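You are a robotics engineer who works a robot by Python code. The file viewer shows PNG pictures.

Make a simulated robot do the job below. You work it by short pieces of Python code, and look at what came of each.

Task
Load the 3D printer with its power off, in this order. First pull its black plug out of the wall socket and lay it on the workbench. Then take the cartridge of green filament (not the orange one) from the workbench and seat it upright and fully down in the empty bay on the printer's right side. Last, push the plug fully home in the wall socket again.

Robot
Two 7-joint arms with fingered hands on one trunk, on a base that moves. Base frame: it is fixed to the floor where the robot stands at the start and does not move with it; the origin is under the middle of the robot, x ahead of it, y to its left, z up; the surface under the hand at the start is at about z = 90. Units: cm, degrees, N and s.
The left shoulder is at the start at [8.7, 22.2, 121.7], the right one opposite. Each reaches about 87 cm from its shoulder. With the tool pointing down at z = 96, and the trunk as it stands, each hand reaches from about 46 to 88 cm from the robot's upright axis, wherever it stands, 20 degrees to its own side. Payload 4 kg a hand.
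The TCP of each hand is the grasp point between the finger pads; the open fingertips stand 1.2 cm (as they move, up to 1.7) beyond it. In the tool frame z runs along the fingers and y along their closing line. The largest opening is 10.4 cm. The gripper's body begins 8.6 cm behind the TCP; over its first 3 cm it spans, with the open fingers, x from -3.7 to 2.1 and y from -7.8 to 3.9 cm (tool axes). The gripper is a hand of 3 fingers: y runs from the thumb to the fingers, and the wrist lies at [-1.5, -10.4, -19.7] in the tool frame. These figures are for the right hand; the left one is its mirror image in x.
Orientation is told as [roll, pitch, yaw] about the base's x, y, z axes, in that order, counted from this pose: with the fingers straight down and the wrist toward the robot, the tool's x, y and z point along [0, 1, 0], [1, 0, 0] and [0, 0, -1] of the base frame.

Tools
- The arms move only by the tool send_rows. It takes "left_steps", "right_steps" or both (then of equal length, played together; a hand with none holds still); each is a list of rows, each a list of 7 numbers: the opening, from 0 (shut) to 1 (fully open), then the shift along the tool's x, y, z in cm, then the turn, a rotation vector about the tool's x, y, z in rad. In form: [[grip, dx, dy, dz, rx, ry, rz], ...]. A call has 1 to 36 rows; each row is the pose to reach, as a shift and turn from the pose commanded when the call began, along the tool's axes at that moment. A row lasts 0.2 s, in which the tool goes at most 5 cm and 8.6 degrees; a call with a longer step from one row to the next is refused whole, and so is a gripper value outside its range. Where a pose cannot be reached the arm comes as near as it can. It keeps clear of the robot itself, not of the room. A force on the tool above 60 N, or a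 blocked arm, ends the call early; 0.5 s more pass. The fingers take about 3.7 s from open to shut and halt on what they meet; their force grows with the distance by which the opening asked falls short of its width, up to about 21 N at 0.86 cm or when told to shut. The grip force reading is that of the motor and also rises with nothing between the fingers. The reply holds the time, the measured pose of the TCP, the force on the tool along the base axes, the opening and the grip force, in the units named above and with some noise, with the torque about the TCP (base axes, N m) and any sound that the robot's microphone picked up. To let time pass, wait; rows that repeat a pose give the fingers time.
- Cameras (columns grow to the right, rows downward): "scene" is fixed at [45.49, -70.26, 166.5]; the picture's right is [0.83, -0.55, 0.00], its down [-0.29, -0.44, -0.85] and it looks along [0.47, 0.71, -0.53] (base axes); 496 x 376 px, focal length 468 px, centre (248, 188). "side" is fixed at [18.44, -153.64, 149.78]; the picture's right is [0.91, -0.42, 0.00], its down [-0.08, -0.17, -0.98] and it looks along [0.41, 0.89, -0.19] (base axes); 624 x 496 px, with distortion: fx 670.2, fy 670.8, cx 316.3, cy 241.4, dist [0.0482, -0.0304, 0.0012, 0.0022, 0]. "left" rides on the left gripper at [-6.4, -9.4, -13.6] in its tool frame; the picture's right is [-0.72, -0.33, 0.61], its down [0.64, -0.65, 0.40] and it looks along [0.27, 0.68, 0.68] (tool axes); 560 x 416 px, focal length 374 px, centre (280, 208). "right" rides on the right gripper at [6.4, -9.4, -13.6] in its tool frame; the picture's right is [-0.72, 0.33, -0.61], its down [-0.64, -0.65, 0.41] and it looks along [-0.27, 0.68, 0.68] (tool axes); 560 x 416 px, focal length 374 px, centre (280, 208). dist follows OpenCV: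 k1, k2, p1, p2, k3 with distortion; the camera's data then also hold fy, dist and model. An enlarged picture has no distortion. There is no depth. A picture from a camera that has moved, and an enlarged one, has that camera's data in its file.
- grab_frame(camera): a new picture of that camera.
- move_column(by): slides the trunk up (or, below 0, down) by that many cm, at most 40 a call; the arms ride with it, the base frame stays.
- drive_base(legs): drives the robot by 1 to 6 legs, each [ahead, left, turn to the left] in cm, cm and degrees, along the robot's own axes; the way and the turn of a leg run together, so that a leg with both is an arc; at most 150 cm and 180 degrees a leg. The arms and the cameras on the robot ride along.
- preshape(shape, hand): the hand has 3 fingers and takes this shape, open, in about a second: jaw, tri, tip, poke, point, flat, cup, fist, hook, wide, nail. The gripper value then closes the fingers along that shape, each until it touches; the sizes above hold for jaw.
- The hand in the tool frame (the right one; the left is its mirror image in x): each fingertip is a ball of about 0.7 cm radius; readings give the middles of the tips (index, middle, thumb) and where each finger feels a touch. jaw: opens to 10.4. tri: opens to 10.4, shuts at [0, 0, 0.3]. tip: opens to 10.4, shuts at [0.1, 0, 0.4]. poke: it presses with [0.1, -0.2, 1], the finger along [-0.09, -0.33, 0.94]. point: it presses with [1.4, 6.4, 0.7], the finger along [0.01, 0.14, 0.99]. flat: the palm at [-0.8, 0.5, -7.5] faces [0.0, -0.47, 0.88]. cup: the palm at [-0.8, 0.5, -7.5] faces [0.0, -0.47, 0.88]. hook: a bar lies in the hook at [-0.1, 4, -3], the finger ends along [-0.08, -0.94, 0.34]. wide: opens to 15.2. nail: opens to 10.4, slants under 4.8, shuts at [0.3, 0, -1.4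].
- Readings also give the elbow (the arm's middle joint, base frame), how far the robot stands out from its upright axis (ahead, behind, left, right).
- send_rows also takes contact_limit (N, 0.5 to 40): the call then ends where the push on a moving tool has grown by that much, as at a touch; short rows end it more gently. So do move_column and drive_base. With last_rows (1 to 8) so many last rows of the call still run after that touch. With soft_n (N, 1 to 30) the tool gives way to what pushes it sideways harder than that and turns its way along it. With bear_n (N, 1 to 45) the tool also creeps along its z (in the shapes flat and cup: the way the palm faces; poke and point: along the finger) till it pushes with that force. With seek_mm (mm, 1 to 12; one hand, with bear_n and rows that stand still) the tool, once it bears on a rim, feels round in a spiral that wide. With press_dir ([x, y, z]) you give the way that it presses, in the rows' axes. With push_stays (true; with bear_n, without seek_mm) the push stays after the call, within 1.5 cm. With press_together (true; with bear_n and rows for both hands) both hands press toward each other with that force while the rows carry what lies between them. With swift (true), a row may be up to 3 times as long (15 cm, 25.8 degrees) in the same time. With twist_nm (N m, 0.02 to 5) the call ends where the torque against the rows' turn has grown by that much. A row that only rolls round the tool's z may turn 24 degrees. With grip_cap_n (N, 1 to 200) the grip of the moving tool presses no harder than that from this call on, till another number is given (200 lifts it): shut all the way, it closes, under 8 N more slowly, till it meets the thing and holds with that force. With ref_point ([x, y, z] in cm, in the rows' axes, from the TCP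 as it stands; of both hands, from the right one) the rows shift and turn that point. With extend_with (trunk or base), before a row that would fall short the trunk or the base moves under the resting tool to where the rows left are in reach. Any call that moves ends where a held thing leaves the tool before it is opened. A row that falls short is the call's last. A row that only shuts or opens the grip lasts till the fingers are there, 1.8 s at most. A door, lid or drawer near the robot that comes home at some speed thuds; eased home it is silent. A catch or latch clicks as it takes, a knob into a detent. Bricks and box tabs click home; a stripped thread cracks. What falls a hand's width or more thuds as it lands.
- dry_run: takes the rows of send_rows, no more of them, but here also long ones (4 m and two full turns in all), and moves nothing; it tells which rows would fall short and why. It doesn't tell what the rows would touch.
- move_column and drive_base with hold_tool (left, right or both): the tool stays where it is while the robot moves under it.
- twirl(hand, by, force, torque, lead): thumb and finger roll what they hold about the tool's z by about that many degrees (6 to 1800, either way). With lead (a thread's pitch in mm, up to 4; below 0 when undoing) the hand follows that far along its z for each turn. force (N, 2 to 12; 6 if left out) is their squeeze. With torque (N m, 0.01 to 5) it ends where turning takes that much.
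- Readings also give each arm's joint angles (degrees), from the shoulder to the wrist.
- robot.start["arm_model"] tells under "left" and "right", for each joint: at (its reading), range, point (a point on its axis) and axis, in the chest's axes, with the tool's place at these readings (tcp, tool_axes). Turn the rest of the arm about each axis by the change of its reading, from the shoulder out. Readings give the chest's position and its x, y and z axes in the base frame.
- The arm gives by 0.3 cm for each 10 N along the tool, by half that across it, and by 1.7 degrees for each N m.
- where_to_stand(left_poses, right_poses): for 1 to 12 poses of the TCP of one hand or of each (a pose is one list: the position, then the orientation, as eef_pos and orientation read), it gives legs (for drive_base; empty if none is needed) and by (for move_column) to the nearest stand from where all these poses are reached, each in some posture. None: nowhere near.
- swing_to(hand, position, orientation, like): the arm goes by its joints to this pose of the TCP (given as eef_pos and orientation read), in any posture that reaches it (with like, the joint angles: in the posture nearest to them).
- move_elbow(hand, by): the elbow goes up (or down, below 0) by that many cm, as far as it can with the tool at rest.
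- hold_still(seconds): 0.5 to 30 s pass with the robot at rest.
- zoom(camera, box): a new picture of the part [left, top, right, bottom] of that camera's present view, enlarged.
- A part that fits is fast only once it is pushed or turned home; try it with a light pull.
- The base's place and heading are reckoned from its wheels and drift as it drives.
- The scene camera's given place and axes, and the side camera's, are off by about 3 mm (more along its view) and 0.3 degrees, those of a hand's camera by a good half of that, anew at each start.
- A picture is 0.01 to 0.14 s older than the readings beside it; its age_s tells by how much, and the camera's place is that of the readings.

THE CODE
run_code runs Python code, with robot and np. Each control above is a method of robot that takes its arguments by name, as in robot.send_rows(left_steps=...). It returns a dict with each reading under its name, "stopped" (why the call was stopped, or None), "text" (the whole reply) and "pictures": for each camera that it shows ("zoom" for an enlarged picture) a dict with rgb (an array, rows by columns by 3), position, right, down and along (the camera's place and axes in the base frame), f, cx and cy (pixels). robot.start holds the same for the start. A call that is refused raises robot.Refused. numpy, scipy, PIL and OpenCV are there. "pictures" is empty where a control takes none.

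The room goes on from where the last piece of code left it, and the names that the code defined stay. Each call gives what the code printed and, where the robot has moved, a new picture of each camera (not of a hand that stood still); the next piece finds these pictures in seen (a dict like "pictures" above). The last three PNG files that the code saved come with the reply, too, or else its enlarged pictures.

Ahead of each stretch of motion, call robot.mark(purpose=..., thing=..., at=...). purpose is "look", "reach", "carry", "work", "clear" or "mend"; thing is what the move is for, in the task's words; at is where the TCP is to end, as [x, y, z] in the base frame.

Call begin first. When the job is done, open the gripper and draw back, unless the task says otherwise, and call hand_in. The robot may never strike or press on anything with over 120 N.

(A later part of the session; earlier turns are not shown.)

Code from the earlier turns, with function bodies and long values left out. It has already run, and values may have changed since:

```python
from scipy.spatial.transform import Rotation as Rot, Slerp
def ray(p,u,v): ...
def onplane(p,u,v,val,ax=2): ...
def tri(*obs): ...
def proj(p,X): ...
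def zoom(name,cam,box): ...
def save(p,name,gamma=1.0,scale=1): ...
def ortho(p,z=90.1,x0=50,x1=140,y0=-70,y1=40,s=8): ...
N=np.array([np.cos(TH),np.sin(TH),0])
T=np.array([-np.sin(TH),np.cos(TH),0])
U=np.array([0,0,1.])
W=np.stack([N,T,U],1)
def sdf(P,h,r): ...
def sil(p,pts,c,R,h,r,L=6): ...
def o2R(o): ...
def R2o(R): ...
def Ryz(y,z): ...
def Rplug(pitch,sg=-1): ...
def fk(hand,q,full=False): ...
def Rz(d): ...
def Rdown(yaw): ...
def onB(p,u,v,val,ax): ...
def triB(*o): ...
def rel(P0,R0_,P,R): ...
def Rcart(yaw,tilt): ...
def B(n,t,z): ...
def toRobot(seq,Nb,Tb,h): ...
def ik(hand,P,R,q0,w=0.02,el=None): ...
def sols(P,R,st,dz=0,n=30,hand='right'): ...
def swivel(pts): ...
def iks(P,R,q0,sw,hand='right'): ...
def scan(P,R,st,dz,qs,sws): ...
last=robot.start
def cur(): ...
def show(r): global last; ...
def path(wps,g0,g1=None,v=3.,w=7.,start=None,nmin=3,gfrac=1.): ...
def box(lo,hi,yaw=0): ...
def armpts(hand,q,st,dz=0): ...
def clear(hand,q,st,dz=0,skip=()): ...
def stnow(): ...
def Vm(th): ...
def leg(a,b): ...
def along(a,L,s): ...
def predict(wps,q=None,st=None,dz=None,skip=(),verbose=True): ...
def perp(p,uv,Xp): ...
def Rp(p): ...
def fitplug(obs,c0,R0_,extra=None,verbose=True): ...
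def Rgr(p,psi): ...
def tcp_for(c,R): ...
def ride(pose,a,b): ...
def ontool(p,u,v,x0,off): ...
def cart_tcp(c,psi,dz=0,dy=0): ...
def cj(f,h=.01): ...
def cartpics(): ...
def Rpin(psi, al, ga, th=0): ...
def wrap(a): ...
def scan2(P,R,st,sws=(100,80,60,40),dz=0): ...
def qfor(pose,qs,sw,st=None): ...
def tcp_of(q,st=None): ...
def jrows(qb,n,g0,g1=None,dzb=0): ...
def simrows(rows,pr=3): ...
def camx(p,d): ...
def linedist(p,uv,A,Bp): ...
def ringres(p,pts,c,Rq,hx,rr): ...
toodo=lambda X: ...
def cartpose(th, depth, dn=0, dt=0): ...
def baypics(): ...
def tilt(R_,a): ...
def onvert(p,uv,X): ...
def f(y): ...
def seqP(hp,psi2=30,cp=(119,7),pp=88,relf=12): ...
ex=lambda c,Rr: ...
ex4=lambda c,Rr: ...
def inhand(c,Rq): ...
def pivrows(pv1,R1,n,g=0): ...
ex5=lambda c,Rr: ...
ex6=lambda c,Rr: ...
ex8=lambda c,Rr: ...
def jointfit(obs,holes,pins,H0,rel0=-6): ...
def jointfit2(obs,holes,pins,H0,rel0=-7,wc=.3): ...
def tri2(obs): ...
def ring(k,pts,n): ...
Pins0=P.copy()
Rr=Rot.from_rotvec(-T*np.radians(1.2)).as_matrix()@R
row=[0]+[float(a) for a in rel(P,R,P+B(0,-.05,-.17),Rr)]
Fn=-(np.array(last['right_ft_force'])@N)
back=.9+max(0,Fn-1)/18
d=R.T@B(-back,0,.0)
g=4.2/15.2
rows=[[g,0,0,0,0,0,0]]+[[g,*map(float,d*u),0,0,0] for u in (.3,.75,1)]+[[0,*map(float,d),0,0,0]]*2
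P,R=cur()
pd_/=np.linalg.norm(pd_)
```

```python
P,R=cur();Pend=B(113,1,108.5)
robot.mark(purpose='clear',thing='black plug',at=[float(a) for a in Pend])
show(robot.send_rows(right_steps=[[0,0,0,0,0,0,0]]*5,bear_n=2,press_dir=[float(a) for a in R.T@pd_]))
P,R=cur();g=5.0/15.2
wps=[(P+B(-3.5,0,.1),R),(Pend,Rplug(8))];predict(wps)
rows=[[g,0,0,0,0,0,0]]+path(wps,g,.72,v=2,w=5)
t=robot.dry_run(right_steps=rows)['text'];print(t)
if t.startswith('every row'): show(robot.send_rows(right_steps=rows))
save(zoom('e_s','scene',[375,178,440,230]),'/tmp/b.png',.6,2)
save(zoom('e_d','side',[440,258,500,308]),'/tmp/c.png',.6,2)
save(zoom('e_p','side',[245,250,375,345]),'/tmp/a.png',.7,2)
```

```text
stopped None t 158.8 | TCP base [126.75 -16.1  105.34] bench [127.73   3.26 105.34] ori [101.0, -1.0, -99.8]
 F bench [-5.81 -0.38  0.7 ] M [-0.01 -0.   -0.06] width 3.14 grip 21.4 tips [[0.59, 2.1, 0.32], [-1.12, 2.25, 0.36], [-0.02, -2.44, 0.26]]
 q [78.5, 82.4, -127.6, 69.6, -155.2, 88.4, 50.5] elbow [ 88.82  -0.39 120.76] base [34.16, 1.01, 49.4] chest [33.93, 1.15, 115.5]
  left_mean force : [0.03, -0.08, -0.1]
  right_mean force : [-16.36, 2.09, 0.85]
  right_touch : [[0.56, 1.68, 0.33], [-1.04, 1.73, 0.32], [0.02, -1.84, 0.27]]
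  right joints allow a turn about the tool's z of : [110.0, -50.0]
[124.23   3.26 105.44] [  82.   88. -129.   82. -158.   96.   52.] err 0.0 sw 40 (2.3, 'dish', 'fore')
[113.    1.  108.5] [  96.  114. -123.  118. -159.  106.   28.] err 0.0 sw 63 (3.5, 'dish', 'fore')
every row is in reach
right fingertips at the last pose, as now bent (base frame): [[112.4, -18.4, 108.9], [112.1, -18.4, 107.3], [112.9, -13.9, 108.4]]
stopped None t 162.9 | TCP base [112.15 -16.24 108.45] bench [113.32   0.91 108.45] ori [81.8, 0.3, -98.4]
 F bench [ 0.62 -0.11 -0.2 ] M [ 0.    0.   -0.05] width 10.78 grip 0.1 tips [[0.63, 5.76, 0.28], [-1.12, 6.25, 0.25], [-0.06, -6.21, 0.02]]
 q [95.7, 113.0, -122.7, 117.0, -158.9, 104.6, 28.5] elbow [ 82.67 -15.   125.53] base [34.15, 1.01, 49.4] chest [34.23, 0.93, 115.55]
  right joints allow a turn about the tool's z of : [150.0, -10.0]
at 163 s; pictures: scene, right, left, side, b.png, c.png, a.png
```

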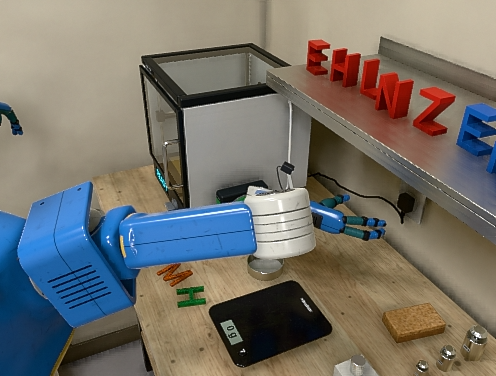

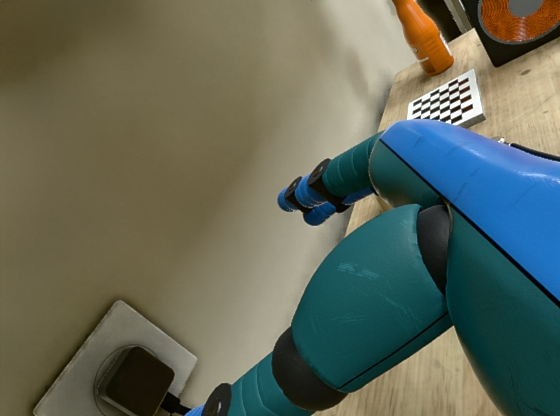

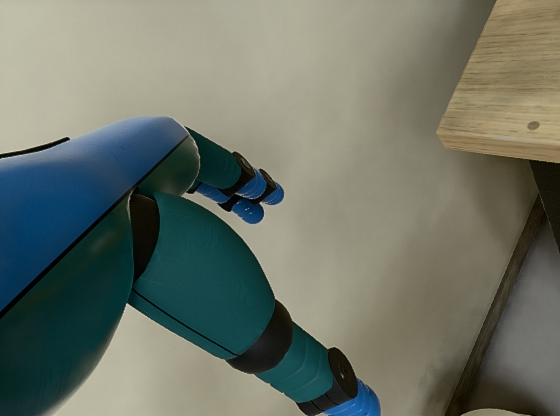

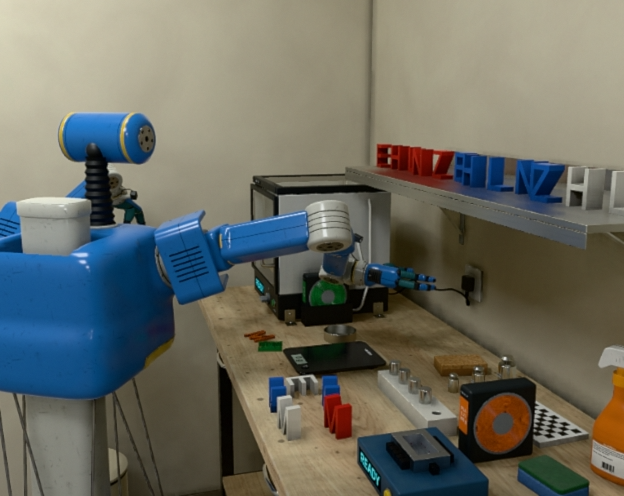

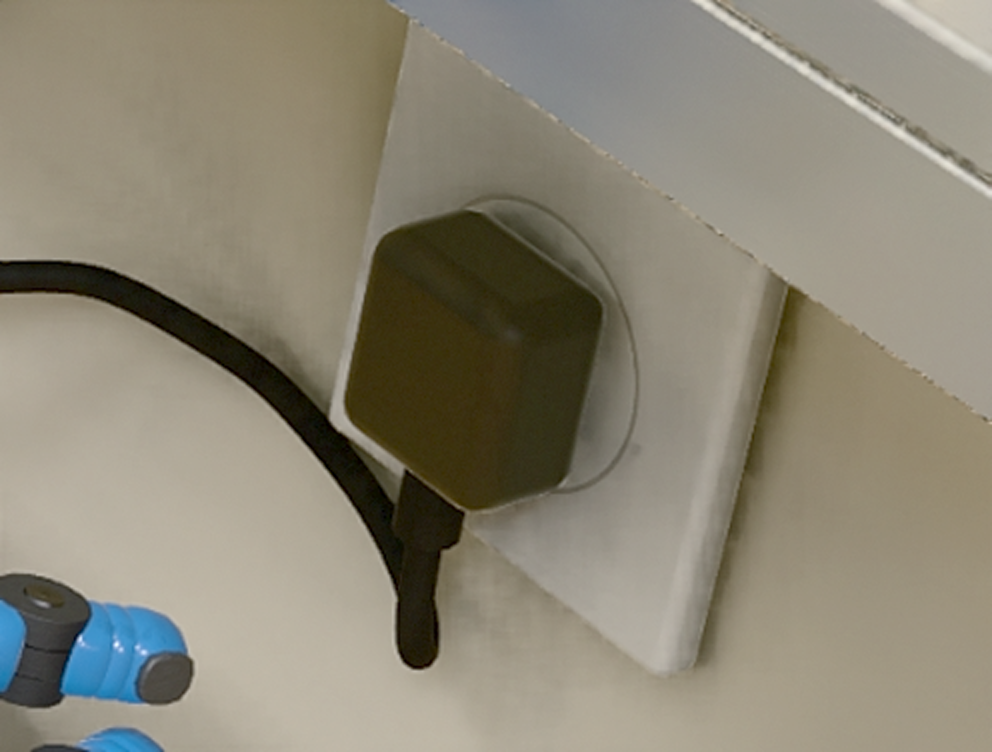

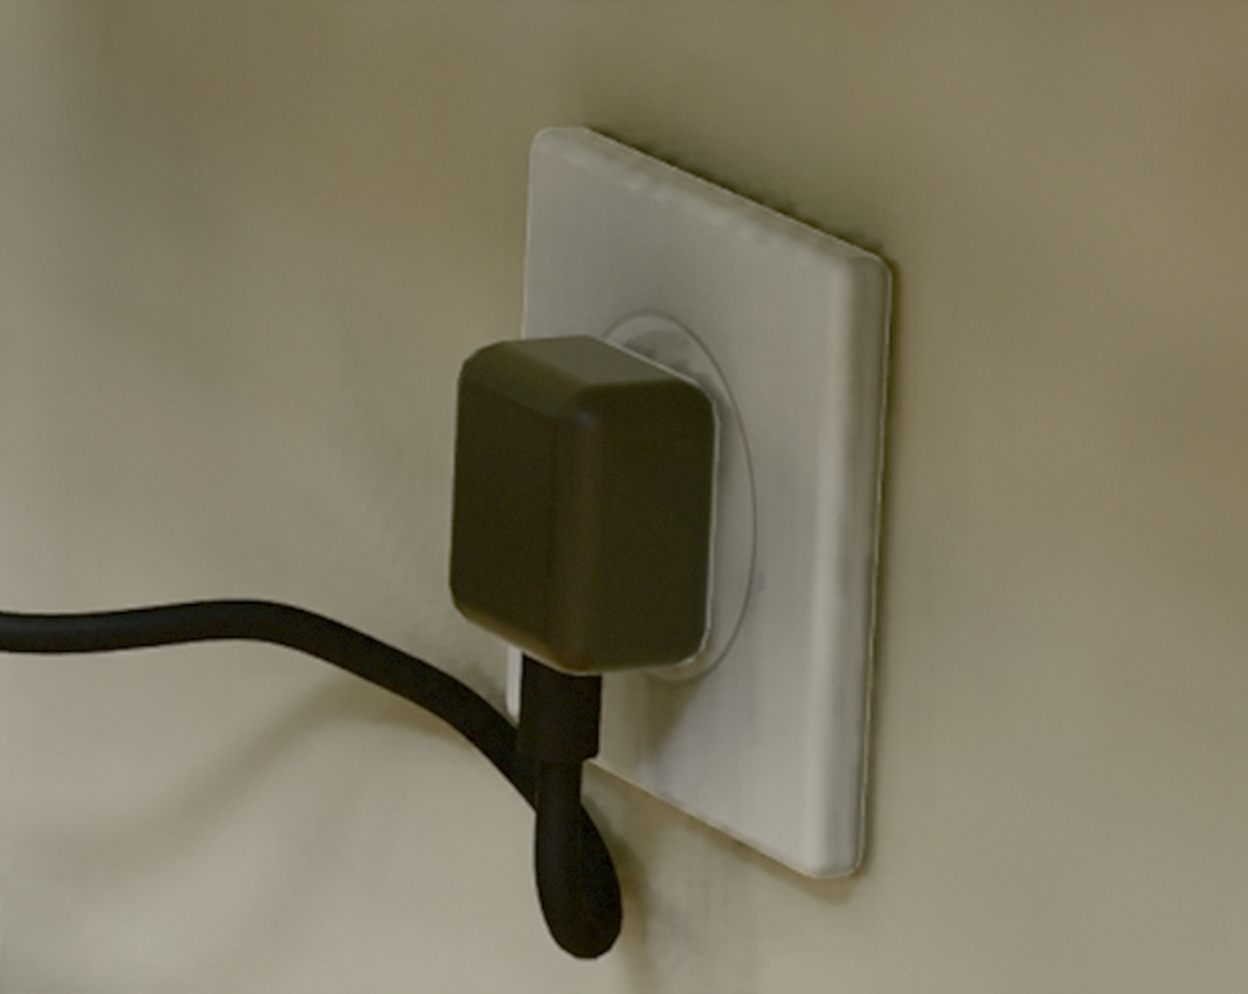

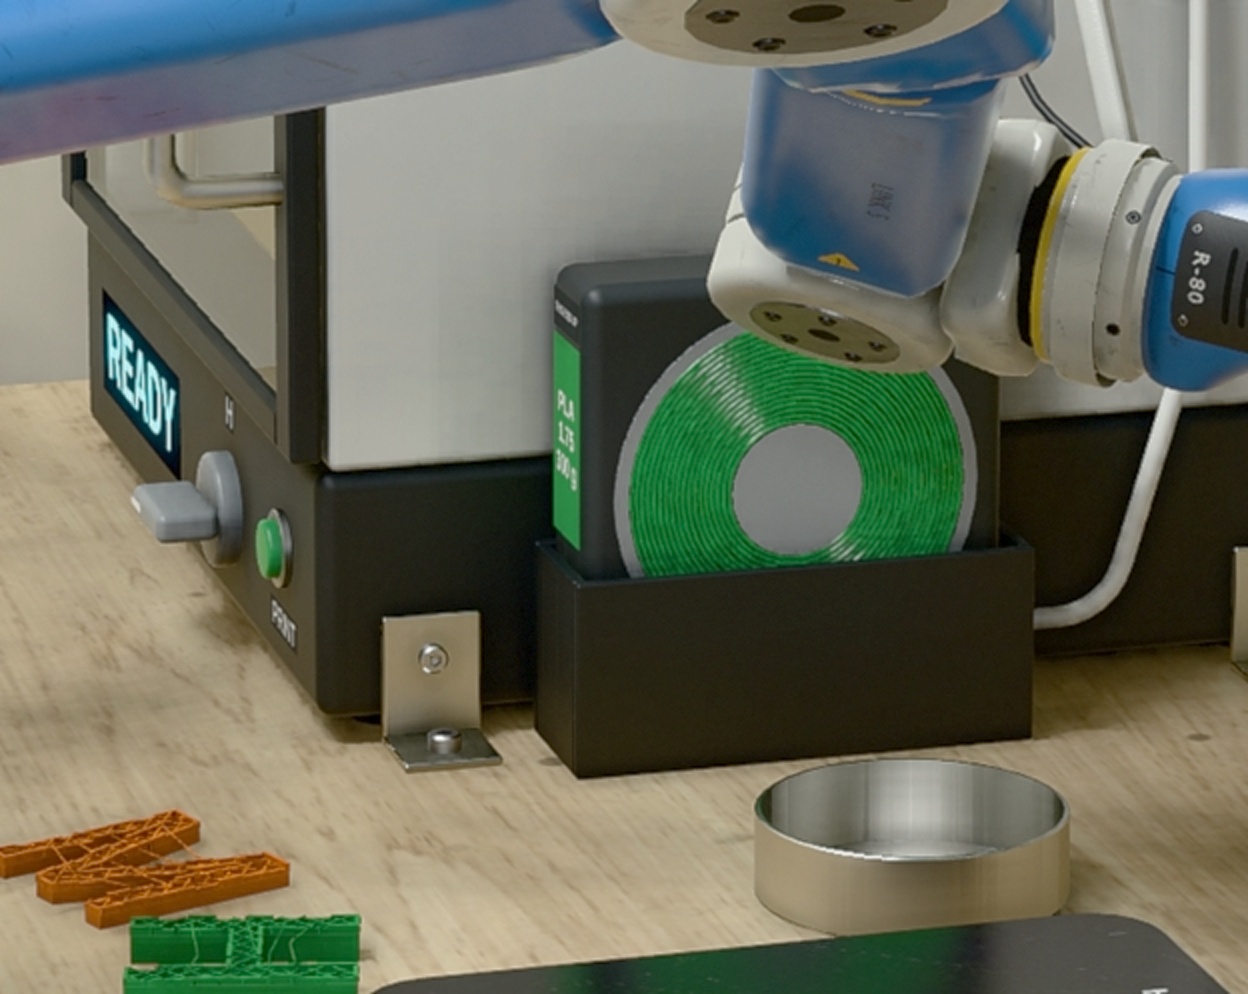

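```python
for cam,f in (('scene','/tmp/a.png'),('side','/tmp/b.png')):
    a=robot.start['pictures'][cam]['rgb'];b=robot.grab_frame(camera=cam)['pictures'][cam]['rgb']
    save(np.hstack([a,b]),f,.8,1.5)
print(clear('right',np.array(last['right_joint angles']),stnow(),-5.3))
```

```text
[(7.5, 'cart', 'fore'), (9.6, 'shelf', 'elbow'), (10.7, 'dish', 'fore')]
at 163 s; pictures: a.png, b.png
```

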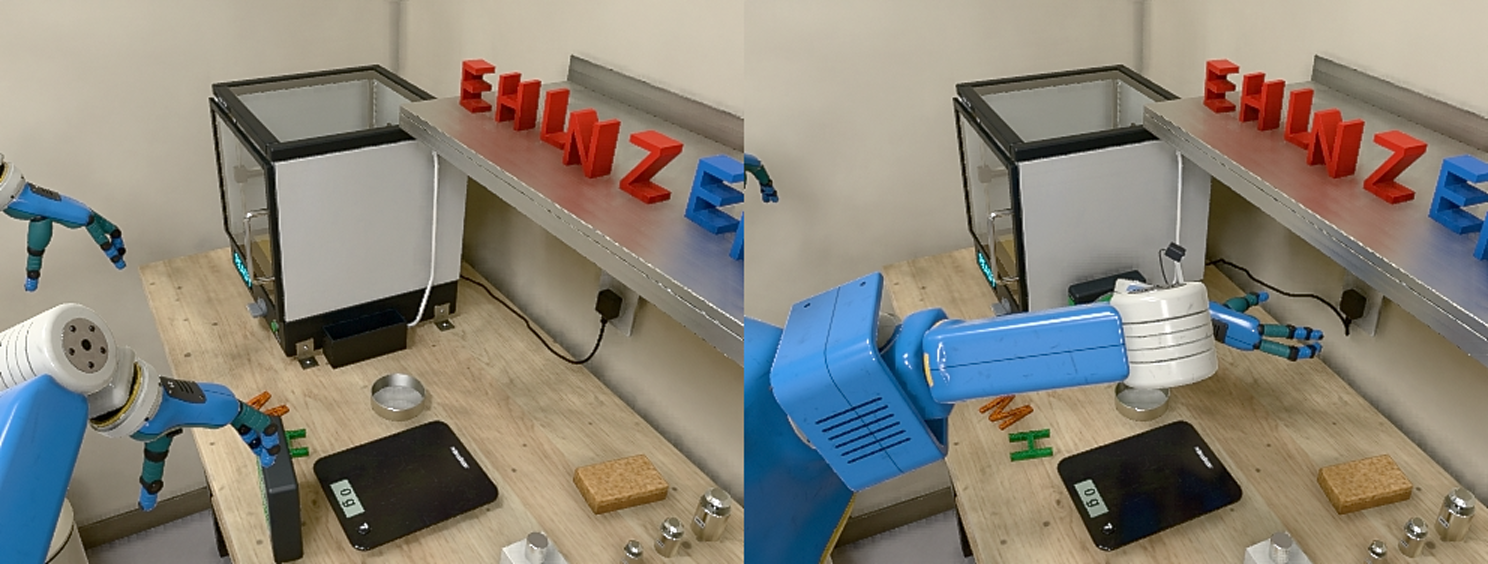

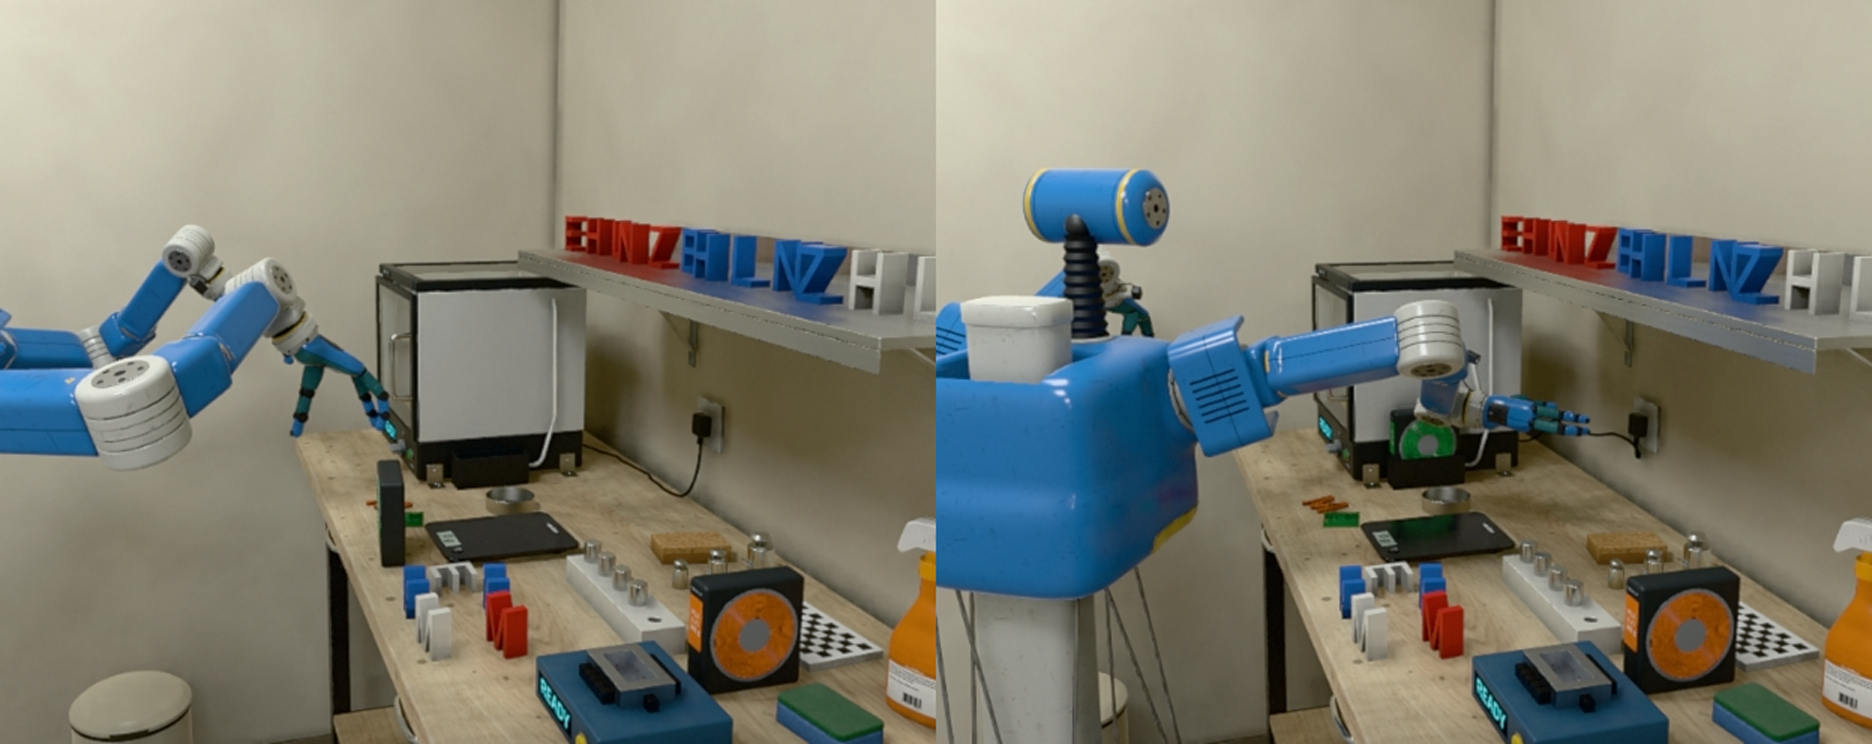

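Request:
hand_in()

```text
Handed in.
```

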